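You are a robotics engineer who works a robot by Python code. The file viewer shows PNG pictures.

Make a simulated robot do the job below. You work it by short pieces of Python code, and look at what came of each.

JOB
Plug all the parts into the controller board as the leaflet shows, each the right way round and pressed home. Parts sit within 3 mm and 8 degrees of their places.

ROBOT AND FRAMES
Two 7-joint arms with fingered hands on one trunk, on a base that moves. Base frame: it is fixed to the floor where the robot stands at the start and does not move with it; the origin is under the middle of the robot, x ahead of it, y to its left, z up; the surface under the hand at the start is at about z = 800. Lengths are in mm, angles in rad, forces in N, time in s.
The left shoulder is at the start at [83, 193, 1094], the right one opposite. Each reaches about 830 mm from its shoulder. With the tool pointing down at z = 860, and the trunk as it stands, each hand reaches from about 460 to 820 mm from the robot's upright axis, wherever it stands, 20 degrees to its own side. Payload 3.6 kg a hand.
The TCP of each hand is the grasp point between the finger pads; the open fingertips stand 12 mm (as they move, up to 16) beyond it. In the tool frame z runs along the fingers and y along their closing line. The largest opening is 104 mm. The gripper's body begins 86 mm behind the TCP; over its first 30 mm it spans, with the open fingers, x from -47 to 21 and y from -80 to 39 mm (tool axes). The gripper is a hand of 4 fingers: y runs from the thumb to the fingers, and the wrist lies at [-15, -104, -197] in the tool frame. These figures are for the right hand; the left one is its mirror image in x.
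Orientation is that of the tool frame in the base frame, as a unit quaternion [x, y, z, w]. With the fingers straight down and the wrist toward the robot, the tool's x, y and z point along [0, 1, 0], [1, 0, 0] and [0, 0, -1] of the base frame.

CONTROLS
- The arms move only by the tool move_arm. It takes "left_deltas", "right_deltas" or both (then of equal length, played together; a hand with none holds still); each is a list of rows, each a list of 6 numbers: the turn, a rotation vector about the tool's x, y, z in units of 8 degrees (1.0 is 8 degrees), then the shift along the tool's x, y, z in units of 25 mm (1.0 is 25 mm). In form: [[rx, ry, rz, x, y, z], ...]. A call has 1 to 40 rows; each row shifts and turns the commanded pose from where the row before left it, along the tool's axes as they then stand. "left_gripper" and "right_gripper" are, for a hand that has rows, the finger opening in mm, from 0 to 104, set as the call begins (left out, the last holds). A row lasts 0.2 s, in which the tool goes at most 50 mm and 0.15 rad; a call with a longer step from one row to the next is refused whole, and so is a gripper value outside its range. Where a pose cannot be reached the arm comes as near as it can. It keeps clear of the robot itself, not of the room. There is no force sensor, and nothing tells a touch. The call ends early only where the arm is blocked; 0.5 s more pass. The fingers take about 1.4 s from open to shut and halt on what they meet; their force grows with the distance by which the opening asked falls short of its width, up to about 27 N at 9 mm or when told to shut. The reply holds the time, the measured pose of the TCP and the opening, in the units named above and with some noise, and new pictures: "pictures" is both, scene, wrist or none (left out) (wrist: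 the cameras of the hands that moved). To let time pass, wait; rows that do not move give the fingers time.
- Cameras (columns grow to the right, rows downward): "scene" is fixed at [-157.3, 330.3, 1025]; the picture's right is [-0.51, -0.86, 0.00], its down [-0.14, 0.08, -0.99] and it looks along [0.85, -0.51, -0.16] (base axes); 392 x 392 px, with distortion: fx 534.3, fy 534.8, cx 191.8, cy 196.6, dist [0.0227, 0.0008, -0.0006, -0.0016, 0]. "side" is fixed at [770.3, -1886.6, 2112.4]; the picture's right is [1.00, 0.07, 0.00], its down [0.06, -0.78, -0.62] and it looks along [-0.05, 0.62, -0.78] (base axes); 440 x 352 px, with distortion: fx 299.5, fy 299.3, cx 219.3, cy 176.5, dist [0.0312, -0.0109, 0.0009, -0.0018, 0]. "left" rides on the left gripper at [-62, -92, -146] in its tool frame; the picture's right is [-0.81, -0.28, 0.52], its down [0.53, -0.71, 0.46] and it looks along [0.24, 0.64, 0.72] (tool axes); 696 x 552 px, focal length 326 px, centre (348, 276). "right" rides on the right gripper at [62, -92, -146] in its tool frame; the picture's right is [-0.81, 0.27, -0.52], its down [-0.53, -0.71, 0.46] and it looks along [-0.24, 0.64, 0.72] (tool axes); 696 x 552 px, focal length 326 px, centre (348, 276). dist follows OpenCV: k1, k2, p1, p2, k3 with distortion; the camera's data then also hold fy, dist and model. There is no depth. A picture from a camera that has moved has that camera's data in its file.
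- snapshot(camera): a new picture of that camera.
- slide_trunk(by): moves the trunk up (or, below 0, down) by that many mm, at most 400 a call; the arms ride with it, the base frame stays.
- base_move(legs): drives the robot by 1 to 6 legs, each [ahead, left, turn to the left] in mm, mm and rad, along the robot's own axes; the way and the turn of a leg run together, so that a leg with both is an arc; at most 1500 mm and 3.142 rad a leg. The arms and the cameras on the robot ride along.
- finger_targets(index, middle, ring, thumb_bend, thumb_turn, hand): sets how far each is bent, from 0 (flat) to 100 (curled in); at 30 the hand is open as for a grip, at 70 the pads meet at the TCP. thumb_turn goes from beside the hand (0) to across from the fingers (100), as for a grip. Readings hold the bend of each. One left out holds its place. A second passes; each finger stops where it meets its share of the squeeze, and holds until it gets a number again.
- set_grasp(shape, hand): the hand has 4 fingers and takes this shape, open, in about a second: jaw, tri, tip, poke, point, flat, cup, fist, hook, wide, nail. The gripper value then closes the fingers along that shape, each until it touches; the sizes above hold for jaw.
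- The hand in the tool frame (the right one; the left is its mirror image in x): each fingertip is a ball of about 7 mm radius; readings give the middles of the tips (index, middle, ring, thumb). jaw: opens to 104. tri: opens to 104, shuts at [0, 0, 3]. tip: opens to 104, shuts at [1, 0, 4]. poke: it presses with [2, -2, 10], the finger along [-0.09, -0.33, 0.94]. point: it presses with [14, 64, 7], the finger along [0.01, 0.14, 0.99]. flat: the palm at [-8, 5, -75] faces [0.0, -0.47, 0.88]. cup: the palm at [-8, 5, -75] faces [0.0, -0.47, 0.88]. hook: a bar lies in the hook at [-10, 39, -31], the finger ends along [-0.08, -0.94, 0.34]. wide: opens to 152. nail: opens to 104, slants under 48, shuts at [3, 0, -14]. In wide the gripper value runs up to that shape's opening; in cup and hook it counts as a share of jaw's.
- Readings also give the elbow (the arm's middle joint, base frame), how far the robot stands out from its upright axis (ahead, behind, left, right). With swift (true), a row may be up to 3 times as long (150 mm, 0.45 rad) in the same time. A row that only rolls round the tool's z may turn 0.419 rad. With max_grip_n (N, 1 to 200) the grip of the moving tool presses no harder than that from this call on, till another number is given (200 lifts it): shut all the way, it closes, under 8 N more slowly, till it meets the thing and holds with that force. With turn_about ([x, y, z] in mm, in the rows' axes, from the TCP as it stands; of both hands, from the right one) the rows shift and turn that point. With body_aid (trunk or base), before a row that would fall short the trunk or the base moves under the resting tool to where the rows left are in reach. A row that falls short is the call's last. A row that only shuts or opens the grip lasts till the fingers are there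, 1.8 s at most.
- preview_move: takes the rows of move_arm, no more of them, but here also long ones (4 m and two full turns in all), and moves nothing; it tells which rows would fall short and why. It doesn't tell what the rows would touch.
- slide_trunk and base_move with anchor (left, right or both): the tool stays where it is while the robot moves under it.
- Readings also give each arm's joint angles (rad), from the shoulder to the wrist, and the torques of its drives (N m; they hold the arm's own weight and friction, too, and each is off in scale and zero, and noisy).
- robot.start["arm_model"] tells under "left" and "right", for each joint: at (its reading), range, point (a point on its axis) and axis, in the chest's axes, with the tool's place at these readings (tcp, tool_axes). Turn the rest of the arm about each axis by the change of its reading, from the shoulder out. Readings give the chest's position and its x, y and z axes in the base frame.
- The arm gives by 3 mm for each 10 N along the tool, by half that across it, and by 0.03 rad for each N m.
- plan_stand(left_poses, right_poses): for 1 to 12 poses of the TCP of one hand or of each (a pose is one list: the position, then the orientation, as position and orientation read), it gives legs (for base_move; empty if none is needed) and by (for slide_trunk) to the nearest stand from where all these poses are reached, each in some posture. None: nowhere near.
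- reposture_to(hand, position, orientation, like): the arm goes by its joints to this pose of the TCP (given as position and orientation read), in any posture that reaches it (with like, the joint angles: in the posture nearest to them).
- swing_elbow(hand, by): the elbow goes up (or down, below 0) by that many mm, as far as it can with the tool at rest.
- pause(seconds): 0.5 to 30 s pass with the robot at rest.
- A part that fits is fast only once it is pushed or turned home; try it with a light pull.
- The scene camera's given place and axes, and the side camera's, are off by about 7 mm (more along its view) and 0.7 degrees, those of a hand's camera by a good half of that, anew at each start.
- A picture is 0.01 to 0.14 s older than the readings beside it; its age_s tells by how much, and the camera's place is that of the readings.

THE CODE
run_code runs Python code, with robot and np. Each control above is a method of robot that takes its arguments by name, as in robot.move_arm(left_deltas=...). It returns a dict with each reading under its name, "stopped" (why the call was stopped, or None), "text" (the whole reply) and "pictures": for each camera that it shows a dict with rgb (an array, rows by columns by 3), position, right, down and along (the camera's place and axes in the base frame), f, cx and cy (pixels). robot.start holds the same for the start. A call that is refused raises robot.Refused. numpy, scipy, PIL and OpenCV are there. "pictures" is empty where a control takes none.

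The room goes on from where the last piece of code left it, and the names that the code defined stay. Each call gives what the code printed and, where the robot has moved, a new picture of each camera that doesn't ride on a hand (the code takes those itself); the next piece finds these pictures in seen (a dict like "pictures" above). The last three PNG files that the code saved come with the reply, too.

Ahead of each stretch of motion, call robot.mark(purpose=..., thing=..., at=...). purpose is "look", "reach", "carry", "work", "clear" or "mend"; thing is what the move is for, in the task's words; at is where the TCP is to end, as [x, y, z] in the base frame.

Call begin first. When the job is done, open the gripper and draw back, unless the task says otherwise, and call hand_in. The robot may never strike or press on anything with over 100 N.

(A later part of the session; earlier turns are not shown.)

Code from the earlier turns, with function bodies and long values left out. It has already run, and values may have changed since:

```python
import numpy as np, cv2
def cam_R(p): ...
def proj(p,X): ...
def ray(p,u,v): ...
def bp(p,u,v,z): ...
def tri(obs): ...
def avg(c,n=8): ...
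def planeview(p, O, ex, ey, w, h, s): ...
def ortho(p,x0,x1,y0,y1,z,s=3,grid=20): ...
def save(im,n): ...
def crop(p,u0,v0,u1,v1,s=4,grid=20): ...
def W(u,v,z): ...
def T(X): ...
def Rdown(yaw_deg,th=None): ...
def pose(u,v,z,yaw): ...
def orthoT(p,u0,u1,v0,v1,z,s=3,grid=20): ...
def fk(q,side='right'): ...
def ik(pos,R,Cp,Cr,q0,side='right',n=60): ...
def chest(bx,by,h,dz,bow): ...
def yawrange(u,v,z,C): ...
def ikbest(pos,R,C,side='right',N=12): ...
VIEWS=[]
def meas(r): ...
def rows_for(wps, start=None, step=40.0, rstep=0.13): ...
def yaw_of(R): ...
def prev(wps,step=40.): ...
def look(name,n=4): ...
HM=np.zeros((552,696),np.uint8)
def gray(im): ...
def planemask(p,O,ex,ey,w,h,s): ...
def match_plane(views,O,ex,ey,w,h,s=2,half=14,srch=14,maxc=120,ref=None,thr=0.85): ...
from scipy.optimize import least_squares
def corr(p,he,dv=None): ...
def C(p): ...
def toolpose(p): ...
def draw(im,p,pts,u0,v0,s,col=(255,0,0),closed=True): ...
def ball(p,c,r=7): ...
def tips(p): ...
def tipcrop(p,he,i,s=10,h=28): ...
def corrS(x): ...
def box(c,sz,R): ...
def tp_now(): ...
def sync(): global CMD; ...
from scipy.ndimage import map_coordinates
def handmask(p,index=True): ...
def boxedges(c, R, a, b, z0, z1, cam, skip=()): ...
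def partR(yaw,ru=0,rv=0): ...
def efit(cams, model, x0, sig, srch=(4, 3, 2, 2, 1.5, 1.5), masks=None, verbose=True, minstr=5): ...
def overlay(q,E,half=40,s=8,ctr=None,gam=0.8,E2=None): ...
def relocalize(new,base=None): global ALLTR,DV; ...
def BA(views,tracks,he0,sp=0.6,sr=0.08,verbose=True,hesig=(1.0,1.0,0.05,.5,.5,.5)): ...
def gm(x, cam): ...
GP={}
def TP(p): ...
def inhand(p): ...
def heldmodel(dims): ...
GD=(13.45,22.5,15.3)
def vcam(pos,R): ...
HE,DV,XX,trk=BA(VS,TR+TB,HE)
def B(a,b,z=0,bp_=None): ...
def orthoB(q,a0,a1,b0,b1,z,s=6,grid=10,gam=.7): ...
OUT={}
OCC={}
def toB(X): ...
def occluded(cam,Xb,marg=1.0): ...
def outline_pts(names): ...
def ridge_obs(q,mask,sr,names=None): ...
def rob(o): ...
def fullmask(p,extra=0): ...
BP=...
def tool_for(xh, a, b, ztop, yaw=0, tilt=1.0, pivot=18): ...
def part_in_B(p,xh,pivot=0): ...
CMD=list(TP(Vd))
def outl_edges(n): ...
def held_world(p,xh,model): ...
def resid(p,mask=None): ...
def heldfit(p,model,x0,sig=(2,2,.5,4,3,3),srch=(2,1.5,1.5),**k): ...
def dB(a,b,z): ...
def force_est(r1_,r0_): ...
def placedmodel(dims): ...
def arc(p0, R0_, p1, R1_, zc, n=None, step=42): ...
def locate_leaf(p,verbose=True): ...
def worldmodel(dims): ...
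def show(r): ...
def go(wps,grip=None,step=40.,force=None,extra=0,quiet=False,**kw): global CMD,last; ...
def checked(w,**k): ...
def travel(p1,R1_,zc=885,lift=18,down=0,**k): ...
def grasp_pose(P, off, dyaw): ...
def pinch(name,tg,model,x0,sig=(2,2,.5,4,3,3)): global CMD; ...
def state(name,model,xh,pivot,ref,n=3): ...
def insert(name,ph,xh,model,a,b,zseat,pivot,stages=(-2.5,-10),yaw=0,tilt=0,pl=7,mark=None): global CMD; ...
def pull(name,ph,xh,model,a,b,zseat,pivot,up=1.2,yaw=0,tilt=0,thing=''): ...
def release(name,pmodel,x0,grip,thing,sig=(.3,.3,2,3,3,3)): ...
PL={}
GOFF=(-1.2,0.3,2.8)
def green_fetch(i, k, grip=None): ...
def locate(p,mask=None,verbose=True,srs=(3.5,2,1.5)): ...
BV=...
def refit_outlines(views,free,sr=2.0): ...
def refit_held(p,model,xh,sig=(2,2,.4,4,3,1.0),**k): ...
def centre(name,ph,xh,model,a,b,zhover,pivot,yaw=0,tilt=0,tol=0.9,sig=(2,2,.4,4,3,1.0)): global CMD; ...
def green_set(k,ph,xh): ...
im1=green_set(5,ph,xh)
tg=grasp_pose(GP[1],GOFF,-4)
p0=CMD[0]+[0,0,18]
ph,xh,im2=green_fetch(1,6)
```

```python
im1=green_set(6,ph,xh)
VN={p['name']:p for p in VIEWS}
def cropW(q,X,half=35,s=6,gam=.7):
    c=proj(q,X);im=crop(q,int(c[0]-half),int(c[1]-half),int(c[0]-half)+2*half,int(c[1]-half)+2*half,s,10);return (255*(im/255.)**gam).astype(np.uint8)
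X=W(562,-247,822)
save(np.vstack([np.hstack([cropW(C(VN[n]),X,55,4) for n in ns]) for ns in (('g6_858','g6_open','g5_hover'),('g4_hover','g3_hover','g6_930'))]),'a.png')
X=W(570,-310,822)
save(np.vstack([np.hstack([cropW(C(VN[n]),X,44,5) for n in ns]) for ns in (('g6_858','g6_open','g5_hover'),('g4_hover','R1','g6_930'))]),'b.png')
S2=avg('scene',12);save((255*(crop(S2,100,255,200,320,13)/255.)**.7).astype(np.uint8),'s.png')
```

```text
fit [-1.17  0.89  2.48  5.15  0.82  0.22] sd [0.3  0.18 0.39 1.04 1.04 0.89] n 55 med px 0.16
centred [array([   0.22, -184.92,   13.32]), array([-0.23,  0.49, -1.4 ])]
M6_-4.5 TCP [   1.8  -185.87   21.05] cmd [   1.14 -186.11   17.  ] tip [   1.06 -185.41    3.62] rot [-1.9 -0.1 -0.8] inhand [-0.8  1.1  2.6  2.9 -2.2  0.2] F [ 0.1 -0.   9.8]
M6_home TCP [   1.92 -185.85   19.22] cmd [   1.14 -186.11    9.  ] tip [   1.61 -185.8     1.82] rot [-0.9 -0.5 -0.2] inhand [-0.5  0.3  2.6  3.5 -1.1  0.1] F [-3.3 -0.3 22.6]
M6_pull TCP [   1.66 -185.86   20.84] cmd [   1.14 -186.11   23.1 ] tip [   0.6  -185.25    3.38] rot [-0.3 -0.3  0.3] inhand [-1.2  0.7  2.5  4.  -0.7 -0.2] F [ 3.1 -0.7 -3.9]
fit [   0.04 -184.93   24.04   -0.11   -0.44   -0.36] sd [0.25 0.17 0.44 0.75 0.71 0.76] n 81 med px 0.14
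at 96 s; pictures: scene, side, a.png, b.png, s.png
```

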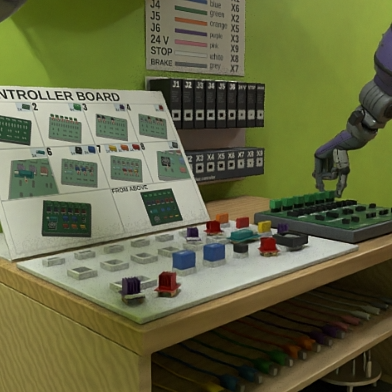

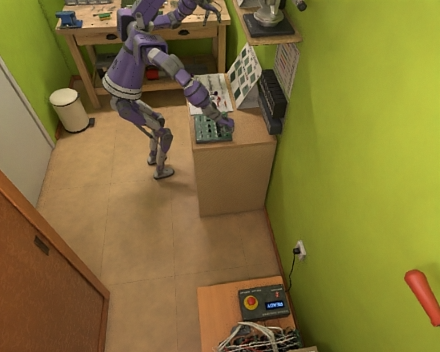

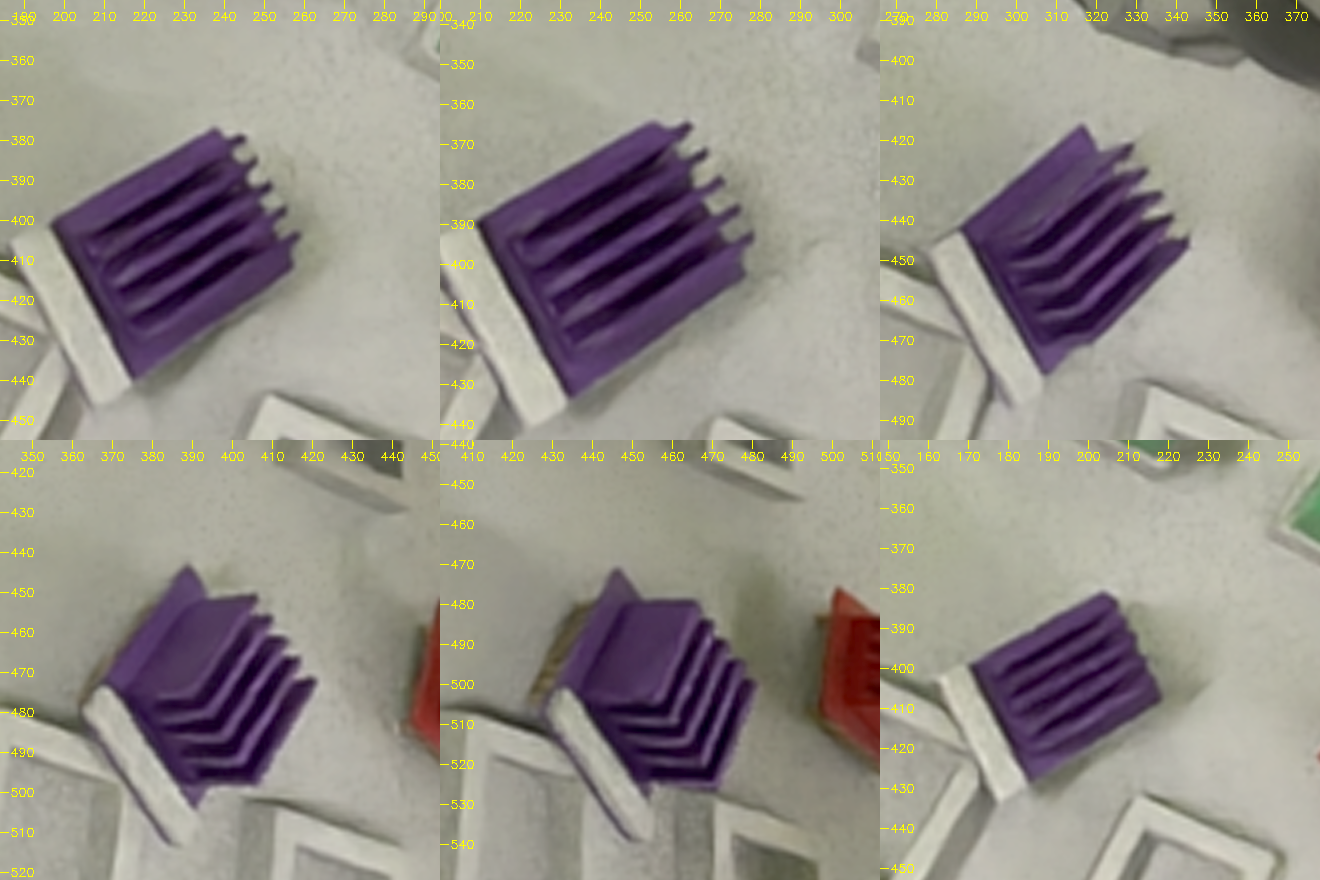

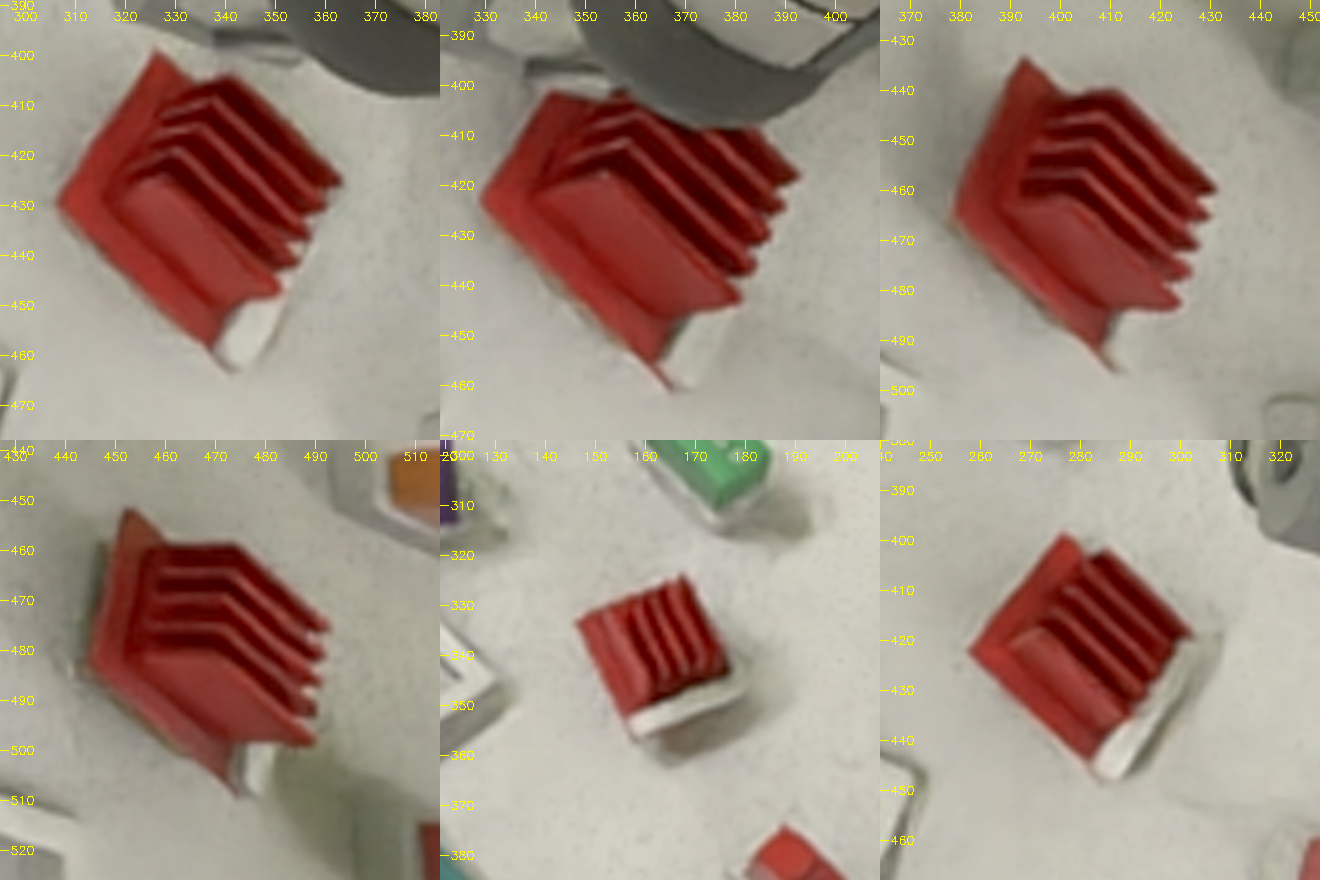

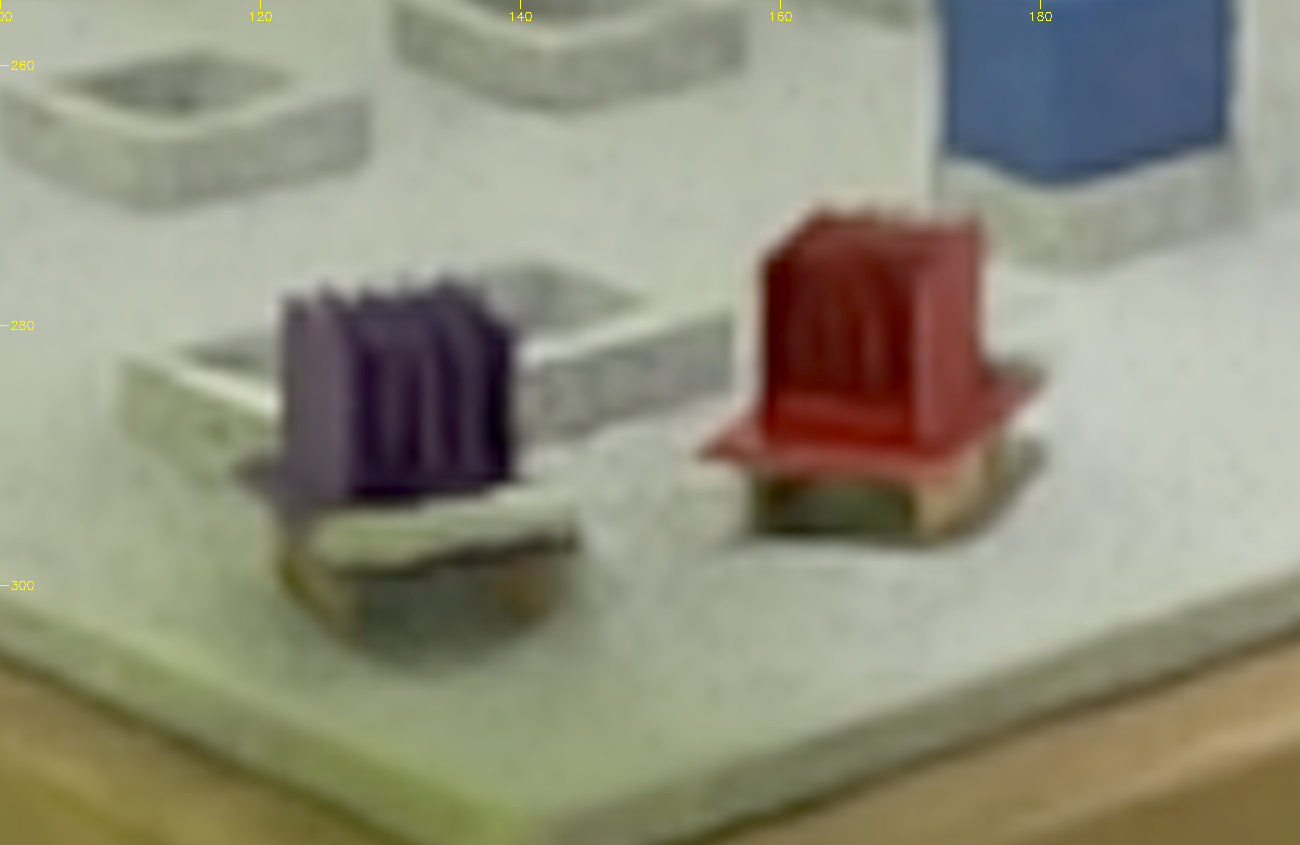

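```python
import itertools
# generic multi-box edge fitter. shape(x)->list of (centre(3),size(3),use) ; frame(x)->(origin,R)
EDG=[]
for ax in range(3):
    o=[k for k in range(3) if k!=ax]
    for s0,s1 in itertools.product((-1,1),(-1,1)):
        a=np.zeros(3);a[o[0]]=s0;a[o[1]]=s1;b=a.copy();a[ax]=-1;b[ax]=1;EDG.append((a/2,b/2,(o[0],s0),(o[1],s1)))
def samples(q,O,R,boxes,step=1.5):
    c=(q['position']-O)@R;out=[]
    for bi,(ce,sz,use) in enumerate(boxes):
        if not use:continue
        ce=np.array(ce,float);sz=np.array(sz,float)
        for a,b,f0,f1 in EDG:
            P0,P1=ce+a*sz,ce+b*sz;d=c-(P0+P1)/2;d/=np.linalg.norm(d)
            v0,v1=d[f0[0]]*f0[1],d[f1[0]]*f1[1]
            if callable(use) and not use(f0,f1,v0,v1):continue
            if max(v0,v1)<0.1:continue
            # skip inner edges of faces that look thinner than 2 px
            px=q['f']/np.linalg.norm(c-P0)
            if min(v0,v1)>0 and min(v0*sz[f1[0]],v1*sz[f0[0]])*px<2.2:continue
            pa,pb=proj(q,O+R@P0),proj(q,O+R@P1);Ln=np.linalg.norm(pb-pa)
            if Ln<3.5:continue
            for f in np.linspace(1.5/Ln,1-1.5/Ln,max(1,int((Ln-3)/step)+1)):
                out.append((bi,a+(b-a)*f,b-a))
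    if not out:return []
    P=np.array([np.array(boxes[o[0]][0])+o[1]*np.array(boxes[o[0]][1]) for o in out]);d=c-P;P2=P+d/np.linalg.norm(d,axis=1,keepdims=True)*0.3;occ=np.zeros(len(P),bool)
    own=np.array([o[0] for o in out])
    for bi,(ce,sz,use) in enumerate(boxes):
        lo=np.array(ce)-np.array(sz)/2+.05;hi=np.array(ce)+np.array(sz)/2-.05
        t0=(lo-P2)/d;t1=(hi-P2)/d;tn=np.minimum(t0,t1).max(1);tf=np.maximum(t0,t1).min(1)
        occ|=(tn<tf)&(tf>0)&(own!=bi)
    return [o for o,k in zip(out,occ) if not k]
def spts(S,O,R,boxes):
    ce=np.array([b[0] for b in boxes],float);sz=np.array([b[1] for b in boxes],float);bi=np.array([s[0] for s in S])
    return O+(ce[bi]+np.array([s[1] for s in S])*sz[bi])@R.T
def mfit(cams,frame,shape,x0,sig,masks=None,srch=(3,2,1.5,1.5),minstr=6,verbose=True,xinit=None):
    x0=np.array(x0,float);x=x0.copy() if xinit is None else np.array(xinit,float);sig=np.array(sig,float)
    ims=[cv2.GaussianBlur(q['rgb'].astype(np.float32),(0,0),0.5) for q in cams]
    for sr in srch:
        O,R=frame(x);bx=shape(x);obs=[]
        for k,q in enumerate(cams):
            S=samples(q,O,R,bx)
            if not S:obs.append(None);continue
            X=spts(S,O,R,bx);c=proj(q,X);t=proj(q,X+np.array([s[2] for s in S])@R.T)-c;t/=np.linalg.norm(t,axis=1,keepdims=True);n=np.stack([-t[:,1],t[:,0]],1)
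            ss=np.arange(-sr-.5,sr+.51,.25);keep=[];Cc=[];Wt=[];H_,W_=q['rgb'].shape[:2]
            for i in range(len(S)):
                if not(6<c[i,0]<W_-6 and 6<c[i,1]<H_-6):continue
                if masks is not None and masks[k] is not None and masks[k][int(round(c[i,1])),int(round(c[i,0]))]:continue
                pts=c[i]+ss[:,None,None]*n[i]+np.array([-.7,0,.7])[None,:,None]*t[i]
                pr=np.stack([map_coordinates(ims[k][...,ch],[pts[...,1],pts[...,0]],order=1).mean(1) for ch in range(3)],1)
                g=np.linalg.norm(pr[4:]-pr[:-4],axis=1);s2=ss[2:-2]
                j=np.argmax(g*np.exp(-.5*(s2/sr)**2))
                while 0<j<len(g)-1 and max(g[j-1],g[j+1])>g[j]: j+=1 if g[j+1]>g[j-1] else -1
                if j in(0,len(g)-1) or g[j]<minstr:continue
                lo_,hi_=max(0,j-3),min(len(g),j+4);w=np.clip(g[lo_:hi_]-0.75*g[j],0,None)
                keep.append(i);Cc.append(c[i]+n[i]*(w@s2[lo_:hi_])/w.sum());Wt.append(min(1,g[j]/25))
            obs.append(([S[i] for i in keep],np.array(Cc),n[keep],np.array(Wt)) if keep else None)
        N=sum(len(o[0]) for o in obs if o)
        if N<8:raise RuntimeError('no edges')
        def res(y):
            O,R=frame(y);bx=shape(y)
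            e=np.concatenate([((proj(q,spts(o[0],O,R,bx))-o[1])*o[2]).sum(1)*o[3] for q,o in zip(cams,obs) if o])
            return np.r_[rob(e/0.4)*0.6,(y-x0)/sig]
        s=least_squares(res,x,x_scale=sig,max_nfev=15);x=s.x
    if verbose:print('fit',x.round(2),'sd',np.sqrt(np.diag(np.linalg.inv(s.jac.T@s.jac))).round(2),'n',N,'med px %.2f'%(np.median(np.abs(s.fun[:N]))/0.6*0.4))
    return x
def mover(q,O,R,bx,half=40,s=6,mask=None,E2=None,ctr=None):
    c=proj(q,O+R@np.mean([b[0] for b in bx],0)) if ctr is None else ctr;u0,v0=int(c[0]-half),int(c[1]-half)
    im=crop(q,u0,v0,u0+2*half,v0+2*half,s,10);im=(255*(im/255.)**.7).astype(np.uint8)
    S=samples(q,O,R,bx,step=0.7)
    if S:
        for u,v in proj(q,spts(S,O,R,bx)):
            if mask is not None and 0<=v<551 and 0<=u<695 and mask[int(round(v)),int(round(u))]:continue
            cv2.circle(im,(int(round((u-u0)*s)),int(round((v-v0)*s))),1,(255,255,0),-1)
    for e in (E2 or []):draw(im,q,np.array(e),u0,v0,s,(0,255,255),closed=False)
    return im
# driver: origin at the middle of the PCB's top face
def drv_shape(La=30,Lb=22,th=1.6,ha=20,hb=14,hh=16,hc=1.5,wa=5,wh=2):
    fin=lambda sgn:(lambda f0,f1,v0,v1:(1,sgn) in (f0,f1) and (2,-1) not in (f0,f1))
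    return [((0,0,-th/2),(La,Lb,th),lambda f0,f1,v0,v1:not((2,1) in(f0,f1) and (0,-1) in (f0,f1))),
            ((hc,hb/2-.6,hh/2),(ha,1.2,hh),fin(1)),((hc,-hb/2+.6,hh/2),(ha,1.2,hh),fin(-1)),((hc,0,hh/2),(ha,hb,hh),False),
            ((-La/2+wa/2,0,wh/2),(wa,Lb,wh),lambda f0,f1,v0,v1:(2,1) in(f0,f1))]
wframe=lambda x:(W(*x[:3]),partR(x[3]))
vs=[VN[n] for n in('g6_858','g6_open','g5_hover','g4_hover','g3_hover','g6_930')]
print(T(tri([(C(vs[0]),197,399),(C(vs[3]),367,475)])[0]))
def TRI(lst): X,e=tri([(C(VN[n]),u,v) for n,u,v in lst]);return T(X).round(1),np.round(e,1).tolist()
print('pcb back-left',TRI([('g6_858',238,376.5),('g5_hover',316.5,416),('g4_hover',389,443),('g3_hover',446.5,471)]))
print('white front-left',TRI([('g6_858',186.5,404.5),('g5_hover',279,446.5),('g4_hover',363,479)]))
print('white back-left',TRI([('g6_858',196.5,400),('g5_hover',286.5,442),('g4_hover',368,473.5),('g3_hover',433.5,500.5)]))
print('white back-right',TRI([('g6_858',217,440.5),('g5_hover',307,478.5)]))
print('fin L back top',TRI([('g6_858',245,379),('g5_hover',329,421),('g4_hover',406,451),('g3_hover',466,479)]))
print('fin R back top',TRI([('g6_858',259,404),('g5_hover',343.5,445),('g4_hover',421.5,472.5),('g3_hover',481.5,499.5)]))
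print('fin L front top',TRI([('g4_hover',392,475),('g3_hover',456.5,504)]))
```

```text
[ 553.41366042 -227.72090756  819.30949482]
pcb back-left (array([ 574.2, -241. ,  817.8]), [[-0.0, -0.2], [0.3, -0.1], [-0.2, 0.4], [0.0, -0.1]])
white front-left (array([ 549.9, -224.7,  820.3]), [[0.0, 0.1], [-0.4, 0.6], [0.3, -0.7]])
white back-left (array([ 553.6, -227.8,  820.4]), [[-0.1, 0.1], [-0.3, 0.2], [0.7, -0.7], [-0.4, 0.4]])
white back-right (array([ 541.8, -246.8,  818.6]), [[0.4, -0.8], [-0.3, 0.8]])
fin L back top (array([ 569.6, -243. ,  833.3]), [[0.0, -0.1], [0.1, 0.3], [-0.3, -0.5], [0.2, 0.3]])
fin R back top (array([ 561.2, -255.1,  834.6]), [[-0.0, -0.1], [0.2, 0.3], [-0.2, -0.4], [0.1, 0.3]])
fin L front top (array([ 554.5, -236.1,  831.9]), [[-0.1, 0.2], [0.0, -0.2]])
at 96 s; pictures: none, as the robot has not moved
```

```python
shp=lambda x:drv_shape(x[4],x[5],1.6,x[6],x[7],x[8],x[9],x[10],x[11])
mk=[handmask(p) for p in vs]
x=mfit([C(p) for p in vs],wframe,shp,[555.9,-242,817.8,-33.9,29.5,22,18,15,16,1.5,4.8,2],[1,1,1,2,1,1,1.5,1,1,1,1,1],masks=mk,srch=(2.5,2,1.5,1.5,1.2))
save(np.vstack([np.hstack([mover(C(p),*wframe(x),shp(x),44,5) for p in vs[i:i+3]]) for i in (0,3)]),'a.png')
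xD=x
```

```text
fit [ 555.97 -242.74  818.19  -32.86   28.9    22.67   21.83   12.96   16.95    1.9     3.55    3.72] sd [0.06 0.04 0.13 0.13 0.1  0.05 0.22 0.07 0.22 0.12 0.08 0.24] n 861 med px 0.19
at 96 s; pictures: a.png
```

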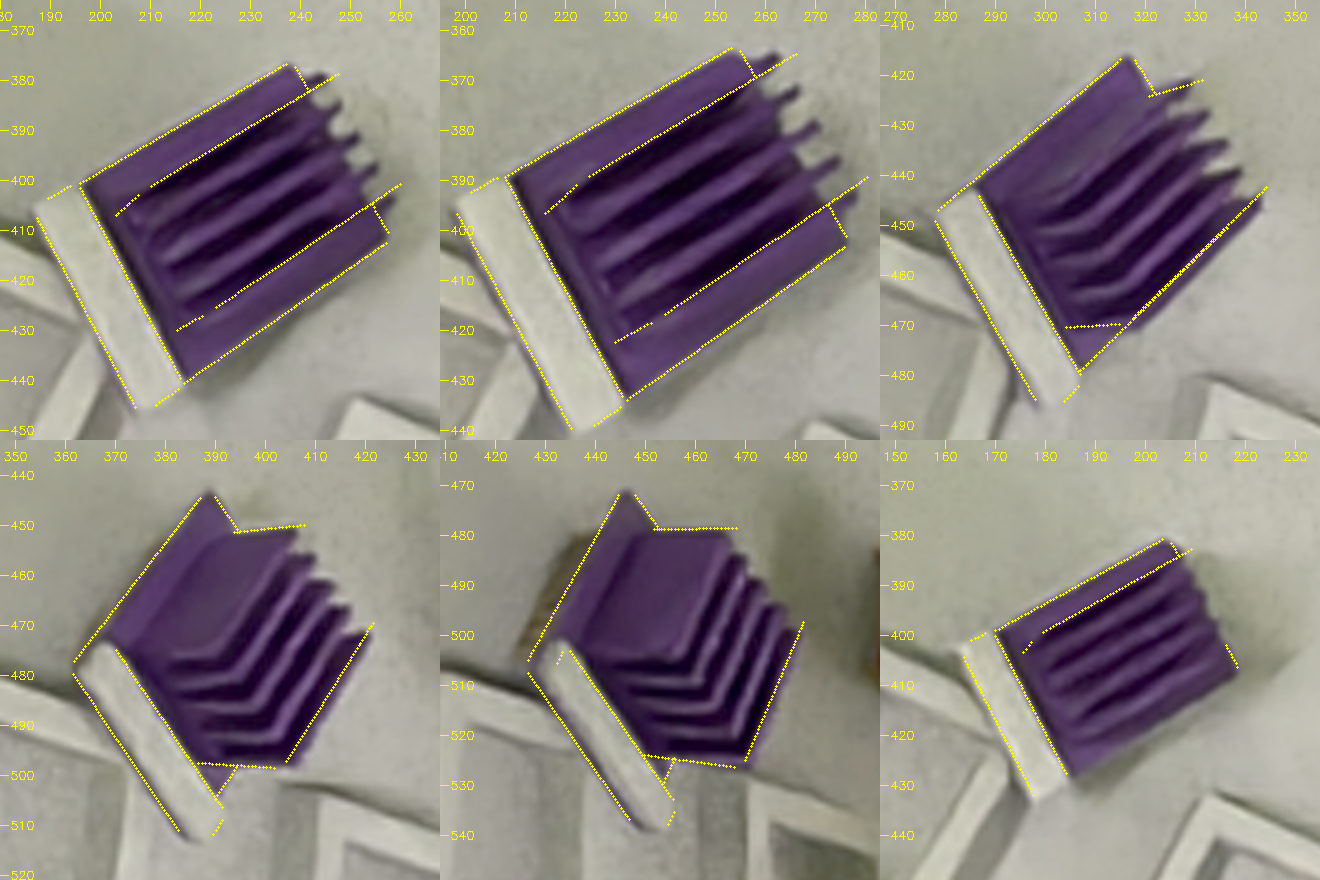

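```python
def raymat(q,O,R,boxes,uv):
    d=np.c_[(uv[:,0]-q['cx'])/q['f'],(uv[:,1]-q['cy'])/q['f'],np.ones(len(uv))]@cam_R(q)@R;c=(q['position']-O)@R
    best=np.full(len(uv),1e9);m=np.full(len(uv),-1)
    for ce,sz,mat in boxes:
        t0=(np.array(ce)-np.array(sz)/2-c)/d;t1=(np.array(ce)+np.array(sz)/2-c)/d;tn=np.minimum(t0,t1).max(1);tf=np.maximum(t0,t1).min(1)
        h=(tn<tf)&(tn<best);best[h]=tn[h];m[h]=mat%10
    return m
def samples(q,O,R,boxes,step=1.5):
    # third entry of a box: material; +10: its inner edges count too; +20: only hides
    c=(q['position']-O)@R;out=[];inner=[]
    for bi,(ce,sz,mat) in enumerate(boxes):
        if mat>=20:continue
        ce=np.array(ce,float);sz=np.array(sz,float)
        for a,b,f0,f1 in EDG:
            P0,P1=ce+a*sz,ce+b*sz;d=c-(P0+P1)/2;d/=np.linalg.norm(d)
            v0,v1=d[f0[0]]*f0[1],d[f1[0]]*f1[1]
            if max(v0,v1)<0.0:continue
            px=q['f']/np.linalg.norm(c-P0);both=min(v0,v1)>0
            if both and (mat<10 or min(v0*sz[f1[0]],v1*sz[f0[0]])*px<3):continue
            pa,pb=proj(q,O+R@P0),proj(q,O+R@P1);Ln=np.linalg.norm(pb-pa)
            if Ln<3.5:continue
            for f in np.linspace(1.5/Ln,1-1.5/Ln,max(1,int((Ln-3)/step)+1)):
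                out.append((bi,a+(b-a)*f,b-a));inner.append(both)
    if not out:return []
    P=np.array([np.array(boxes[o[0]][0])+o[1]*np.array(boxes[o[0]][1]) for o in out]);d=c-P;P2=P+d/np.linalg.norm(d,axis=1,keepdims=True)*0.3;occ=np.zeros(len(P),bool)
    own=np.array([o[0] for o in out])
    for bi,(ce,sz,use) in enumerate(boxes):
        lo=np.array(ce)-np.array(sz)/2+.05;hi=np.array(ce)+np.array(sz)/2-.05
        t0=(lo-P2)/d;t1=(hi-P2)/d;tn=np.minimum(t0,t1).max(1);tf=np.maximum(t0,t1).min(1)
        occ|=(tn<tf)&(tf>0)&(own!=bi)
    X=O+P@R.T;uv=proj(q,X);t=proj(q,X+np.array([o[2] for o in out])@R.T)-uv;t/=np.linalg.norm(t,axis=1,keepdims=True);n=np.stack([-t[:,1],t[:,0]],1)
    m=[raymat(q,O,R,boxes,uv+n*k) for k in(-1.6,-.4,.4,1.6)]
    sil=(m[1]!=m[2])&(m[0]==m[1])&(m[2]==m[3])
    sil&=~(((m[1]==9)&(m[2]==-1))|((m[1]==-1)&(m[2]==9)))
    return [o for o,k,s,i in zip(out,occ,sil,inner) if not k and (s or i)]
def drv_shape(La=29,Lb=22.5,ha=19,hb=15.5,hh=16,hc=2,wa=4.5,wh=2,th=1.6,white=9):
    return [((0,0,-th/2),(La,Lb,th),0)]+[((hc,k*(hb-1.2)/4,hh/2),(ha,1.2,hh),0) for k in range(-2,3)]+[((hc,0,1),(ha,hb,2),0),((-La/2+wa/2,0,wh/2),(wa,Lb,wh),white)]
shp=lambda x:drv_shape(*x[4:12])
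vs2=[VN[n] for n in('g6_858','g6_open','g5_hover','g4_hover','R1','g6_930','g6_lift')]
xD=mfit([C(p) for p in vs],wframe,shp,[555.9,-242.6,818,-33,29,22.5,19,15.7,16,2,4.5,2],[1,1,1,2,1,1,1.5,1,1,1,1,1],masks=mk,srch=(2,1.5,1.5,1.2))
print('red pcb',TRI([('g6_858',326,399),('g5_hover',392.5,433.5),('g4_hover',452.5,451.5)]),TRI([('g6_858',306,429),('g5_hover',378,464.5),('g4_hover',445,483)]),TRI([('g6_858',341.5,464),('g5_hover',410.5,497),('g4_hover',475,510)]))
save(np.vstack([np.hstack([mover(C(p),*wframe(xD),shp(xD),44,5) for p in vs[i:i+3]]) for i in (0,3)]),'a.png')
```

```text
fit [ 555.71 -242.55  818.37  -32.94   29.32   22.66   18.64   15.87   16.06    2.06    4.05    3.63] sd [0.27 0.18 0.15 0.15 0.64 0.06 0.21 0.1  0.19 0.33 0.63 0.27] n 679 med px 0.17
red pcb (array([ 585.9, -296.5,  817.9]), [[-0.0, 0.2], [-0.1, -0.3], [0.1, 0.1]]) (array([ 564.7, -290.3,  817.7]), [[-0.3, 0.5], [0.3, -0.3], [-0.0, -0.2]]) (array([ 556.1, -319.1,  816.7]), [[-0.4, 0.6], [0.4, -0.3], [-0.1, -0.3]])
at 96 s; pictures: a.png
```

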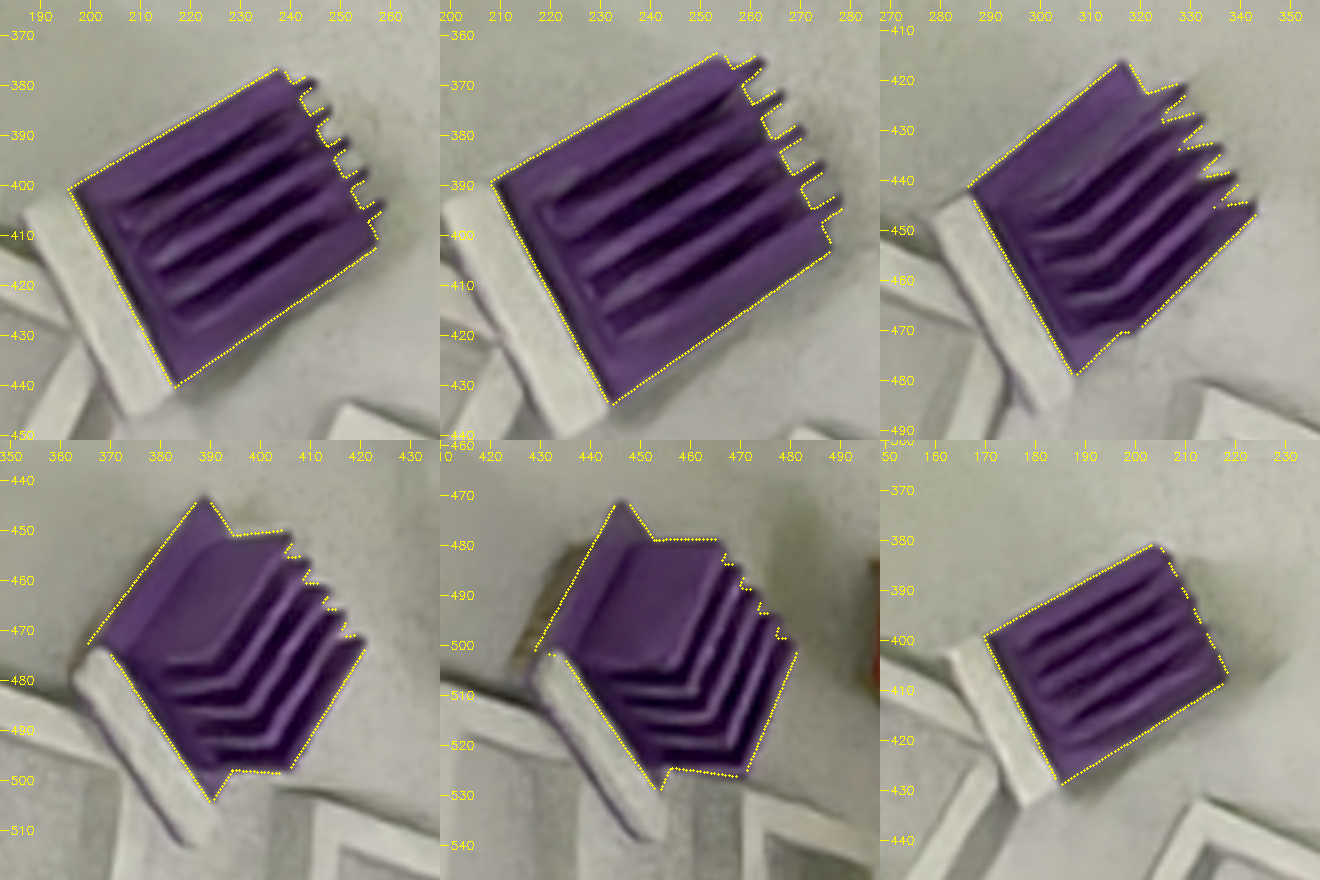

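```python
DD=(30.0,22.55,18.6,15.85,16.05,2.4,4.7,3.2)
DS=drv_shape(*DD)
def hm(p): return HM if p['name'] in('R0','R1','R2') else fullmask(p) if p['r']['right_gripper_width']<20 else handmask(p)
def fitworld(names,shape,x0,sig=(2,2,.5,5),srch=(4,3,2,1.5,1.2),**k):
    vs=[VN[n] if isinstance(n,str) else n for n in names]
    x=mfit([C(p) for p in vs],wframe,lambda x:shape,x0,sig,masks=[hm(p) for p in vs],srch=srch,**k)
    return x,np.hstack([mover(C(p),*wframe(x),shape,33,5,mask=hm(p)) for p in vs[:4]])
DP={}
DP['pA'],_=fitworld([p['name'] for p in vs],DS,[555.5,-242.4,818.3,-33],srch=(2,1.5,1.2))
DP['rA'],i1=fitworld(['g6_858','g5_hover','g4_hover','g6_930','R1'],DS,[571,-307.8,818.1,73.7],srch=(2,1.5,1.2))
DP['pB'],i2=fitworld(['R0','R1','R2','M1_way'],DS,[475,-377,818,-62])
DP['rB'],i3=fitworld(['R0','R2','R0','R2'],DS,[424,-282,818,58])
save(np.vstack([i1,i2,i3]),'a.png')
save(np.vstack([orthoB(C(VN['M5_hover']),-70,-28,-130,-20,z,12,5) for z in (0,8)]),'b.png')
```

```text
fit [ 555.51 -242.41  818.48  -32.95] sd [0.03 0.03 0.09 0.15] n 678 med px 0.18
fit [ 570.97 -308.18  818.23   73.49] sd [0.06 0.09 0.15 0.26] n 395 med px 0.22
fit [ 475.59 -377.92  817.37  -60.9 ] sd [0.06 0.07 0.29 0.35] n 219 med px 0.24
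fit [ 422.16 -282.52  818.43   58.04] sd [0.11 0.15 0.28 0.58] n 150 med px 0.13
at 96 s; pictures: a.png, b.png
```

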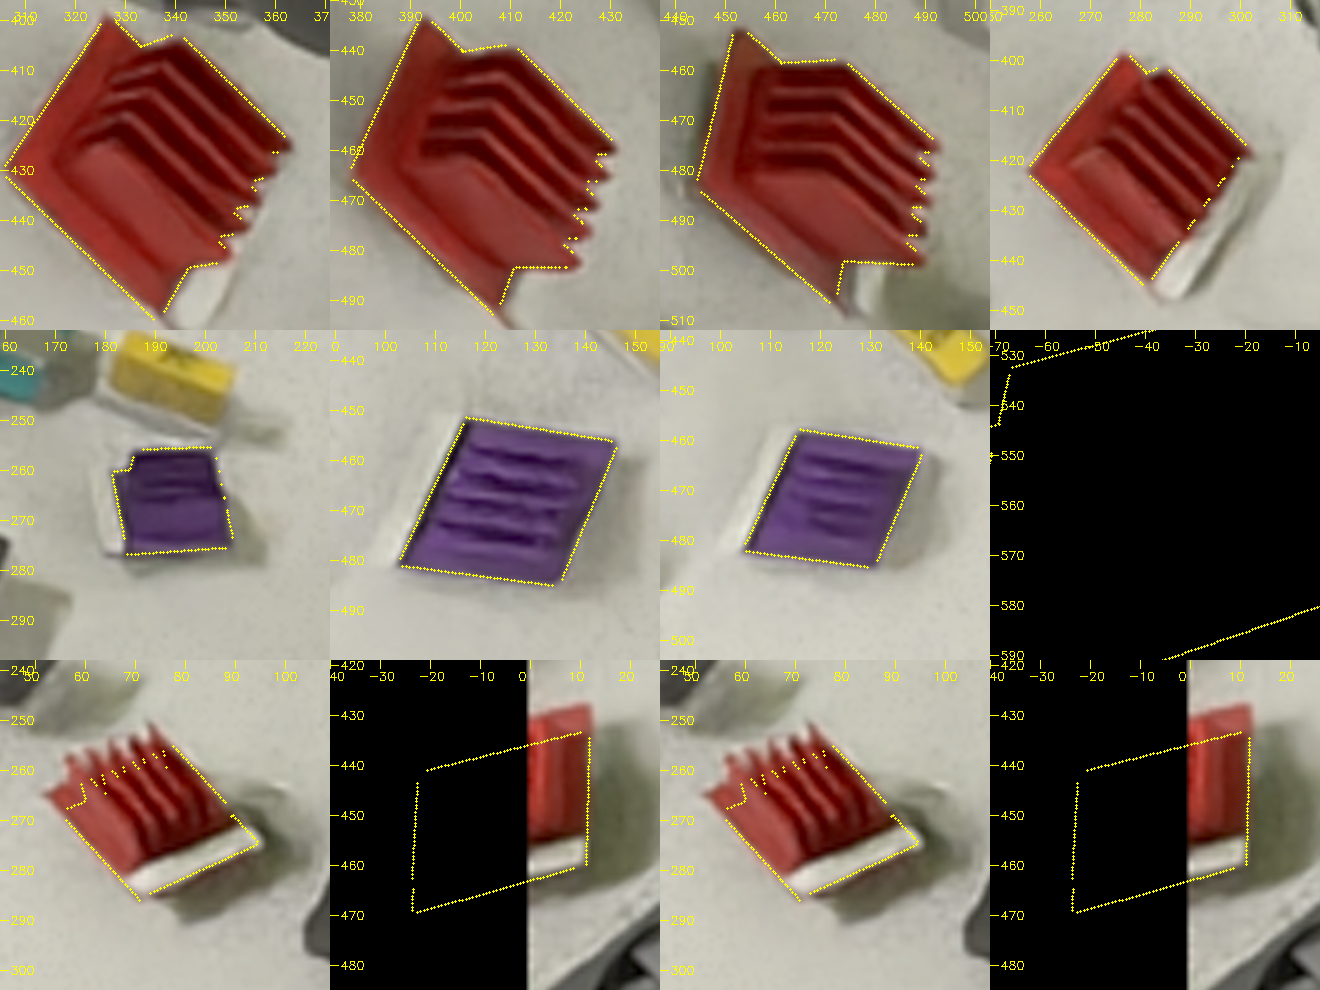

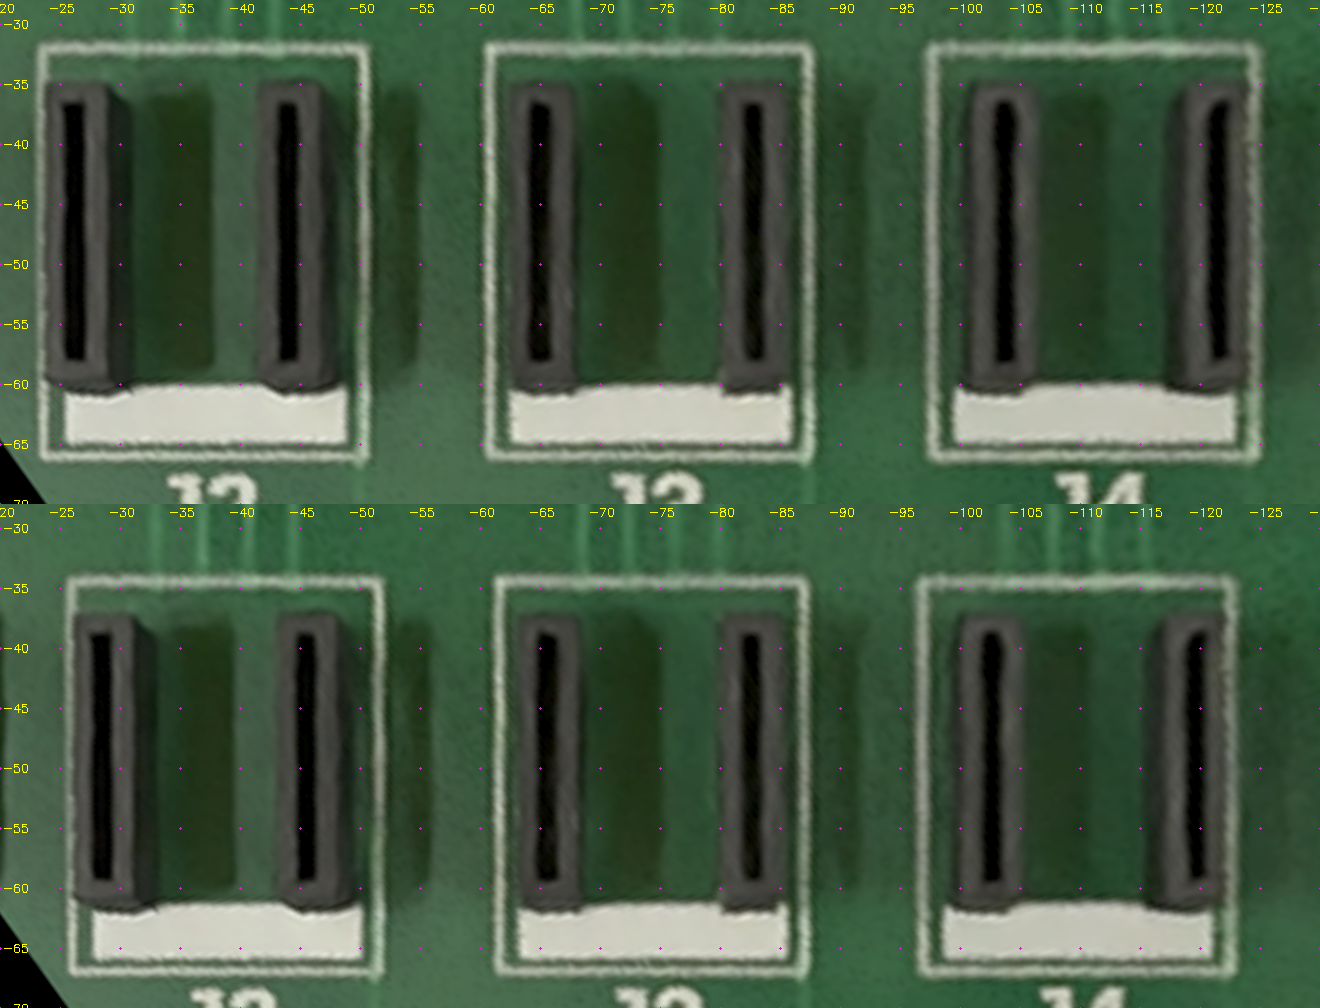

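```python
vr=[VN[n] for n in ['g6_858','g5_hover','g4_hover','g6_930','R1','g6_open']]
x=mfit([C(p) for p in vr],wframe,shp,np.r_[DP['rA'],DD[:8]],[1,1,1,2,.1,.1,1.5,.1,.3,1,1,1],masks=[hm(p) for p in vr],srch=(2,1.5,1.5,1.2))
DP['rA']=x[:4]
def drv_grasp(P,flip=False,dyaw=-2.0):
    # heat sink's middle between the tips, fin tops 2.5 mm over the TCP
    c=W(*P[:3])+partR(P[3])@np.array([2.2,0,16.05])
    return grasp_pose(np.r_[T(c),P[3]+(180 if flip else 0)],(-1.0,0.3,2.4),dyaw)
tg=drv_grasp(DP['pB'])
robot.mark(purpose='reach',thing='purple driver',at=tg[0].tolist())
travel(tg[0]+[0,0,28],tg[1],zc=885,grip=31)
p=look('pB_hover',5);VN[p['name']]=p
save(crop(p,0,0,696,552,2,50),'r.png')
```

```text
fit [ 571.13 -308.12  818.17   73.74   30.02   22.58   18.66   15.84   15.99    1.62    4.15    4.67] sd [0.07 0.1  0.17 0.23 0.1  0.08 0.18 0.08 0.14 0.12 0.16 0.43] n 479 med px 0.17
t 99.0 T [ 478.1 -381.   858.7] yaw -63.1 m-c [ 1.2 -0.1 -0.3] w 28.4 elbow [ 347. -573. 1090.] stopped None
at 99 s; pictures: scene, side, r.png
```

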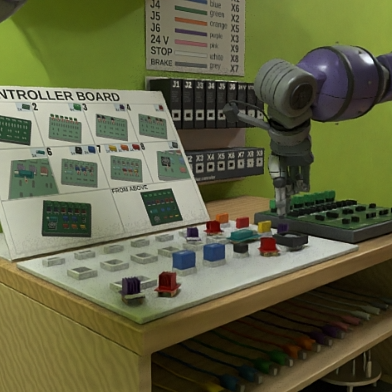

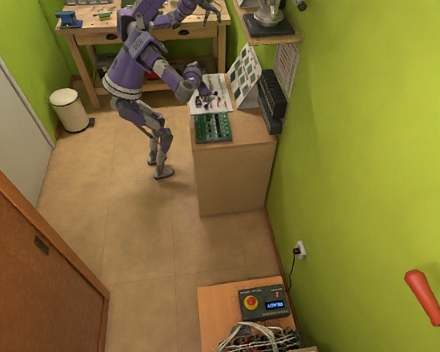

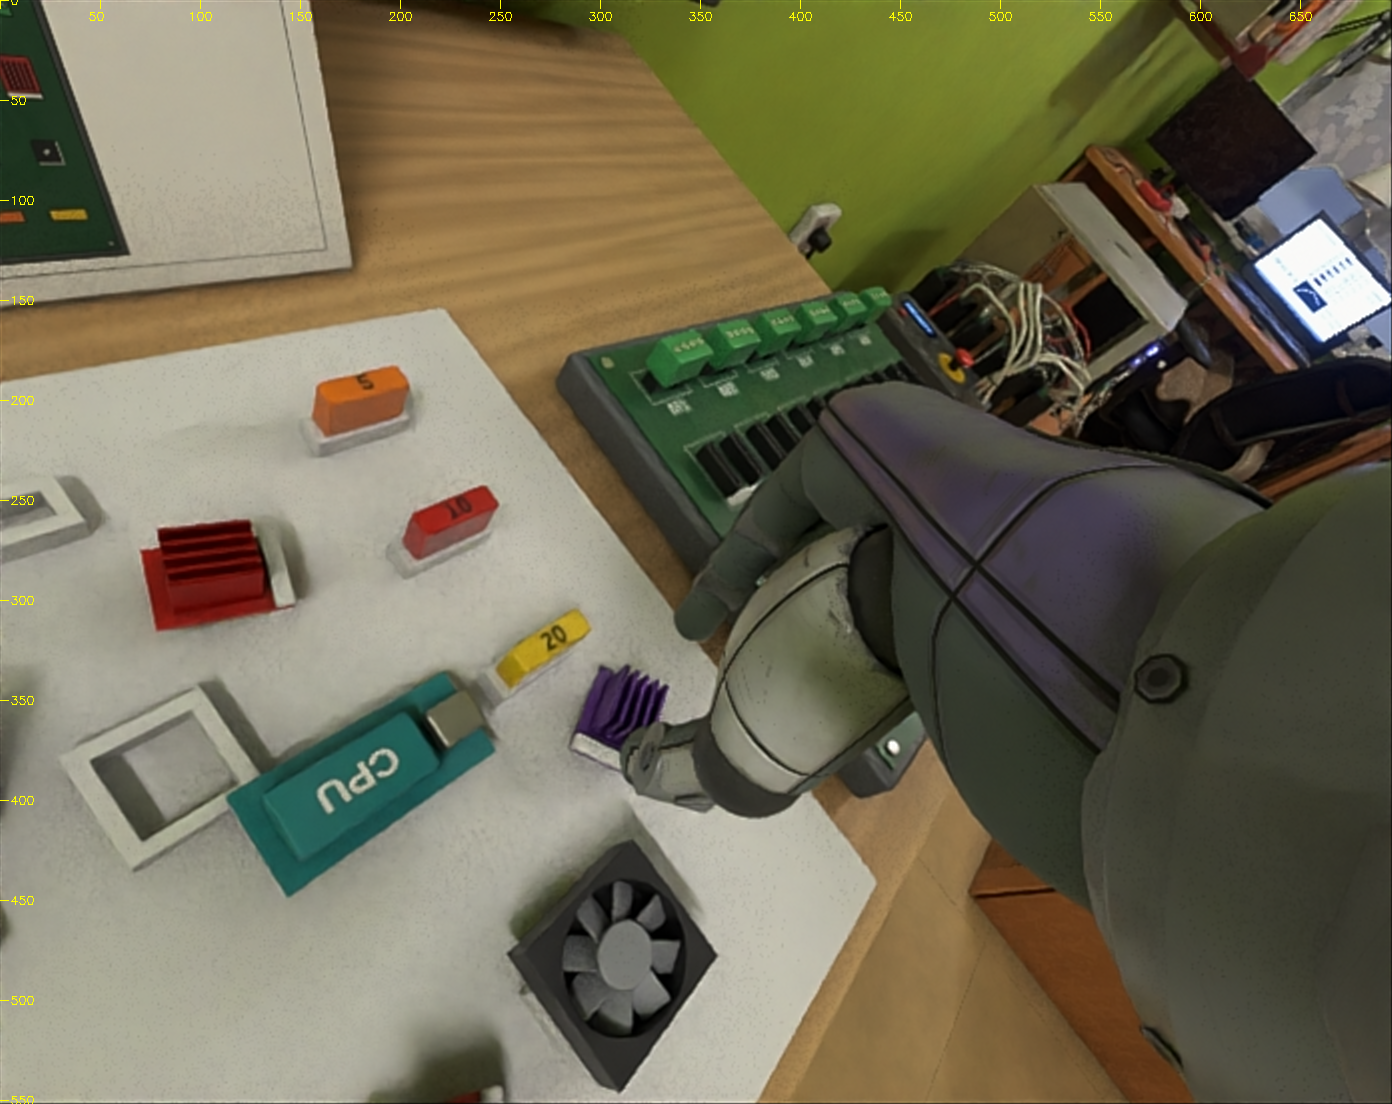

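```python
DD=(30.0,22.55,19.1,15.85,16.05,1.85,4.4,3.6);DS=drv_shape(*DD)
def drv_grasp(P,flip=False,dyaw=-2.0):
    c=W(*P[:3])+partR(P[3])@np.array([1.85,0,16.05])
    return grasp_pose(np.r_[T(c),P[3]+(180 if flip else 0)],(-1.0,0.3,2.4),dyaw)
def locate_parts(p,parts,verbose=True):
    q=corr(p,HE);A_=np.eye(3)/0.9**2;b_=np.zeros(3)
    for P,shape in parts:
        x=mfit([q],wframe,lambda x:shape,P,[2,2,.01,1],masks=[hm(p)],srch=(3.5,2,1.5),verbose=False)
        d=W(*x[:3])-q['position'];d/=np.linalg.norm(d);M=(np.eye(3)-np.outer(d,d))/0.3**2
        A_+=M;b_+=M@(W(*P[:3])-W(*x[:3]))
    DV[p['name']]=np.r_[np.linalg.solve(A_,b_),0,0,0];tp,Rt=TP(p)
    if verbose:print('parts',p['name'],'dv',DV[p['name']][:3].round(2),'TCP',T(tp).round(2),'-cmd',T(tp-p['cmd'][0]).round(2))
    return tp,Rt
DP['pB'][2]=818.2
DP['pB'],_=fitworld(['R0','R1','R2'],DS,DP['pB'],sig=(2,2,.1,3))
locate_parts(p,[(DP['rA'],DS),(DP['pB'],DS)])
x,i1=fitworld([p],DS,DP['pB'],sig=(1.5,1.5,.1,3));DP['pB']=x
tg=drv_grasp(x)
pa,pb=pinch('pB',tg,None,None)
hframe=lambda x:(W(*x[:3]),partR(x[3],x[4],x[5]))
def to_hand(p,P):
    tp,Rt=TP(p);M=Rdown(0)@Rt.T
    return np.r_[T(M@(W(*P[:3])-tp)),(P[3]-yaw_of(Rt)+180)%360-180,0,0]
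def hfit(p,shape,x0,sig=(1.5,1.5,.3,4,2,1.5),srch=(3,2,1.5,1.2),**k):
    q=inhand(p);m=handmask(p,False)
    x=mfit([q],hframe,lambda x:shape,x0,sig,masks=[m],srch=srch,**k)
    return x,mover(q,*hframe(x),shape,33,10,mask=m,ctr=(334,338))
locate_parts(pa,[(DP['rA'],DS),(DP['pB'],DS)])
x0=to_hand(pa,x);print(x0.round(2))
xa,i1=hfit(pa,DS,x0);xh,i2=hfit(pb,DS,x0)
save(np.hstack([i1,i2]),'a.png');print(last['right_fingertips'])
```

```text
fit [ 475.38 -377.99  818.19  -60.69] sd [0.08 0.07 0.1  0.44] n 184 med px 0.18
parts pB_hover dv [ 0.19 -1.31 -2.95] TCP [ 478.37 -381.99  856.7 ] -cmd [ 1.53 -1.12 -2.32]
fit [ 474.62 -378.05  818.18  -61.73] sd [0.12 0.18 0.1  0.87] n 55 med px 0.17
t 101.3 T [ 475.5 -379.2  834.6] yaw -63.6 m-c [-0.2  1.5  2.8] w 11.6 elbow [ 346. -568. 1081.] stopped None
parts pB_open dv [-0.13 -0.67  0.03] TCP [ 477.21 -380.32  835.28] -cmd [1.53 0.39 3.45]
[ -3.15  -1.36 -17.1    1.89   0.     0.  ]
fit [ -1.96  -1.46 -17.1    3.28   0.12   0.04] sd [0.3  0.26 0.29 1.29 1.09 1.07] n 45 med px 0.17
fit [ -3.57  -2.84 -17.1    8.76  -1.43   0.04] sd [0.33 0.19 0.3  1.35 1.43 1.16] n 36 med px 0.16
[[1.3, 13.2, 4.2], [-7.8, -4.2, -52.1], [-25.3, -6.9, -60.4], [-1.6, -14.1, 2.6]]
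at 101 s; pictures: scene, side, a.png
```

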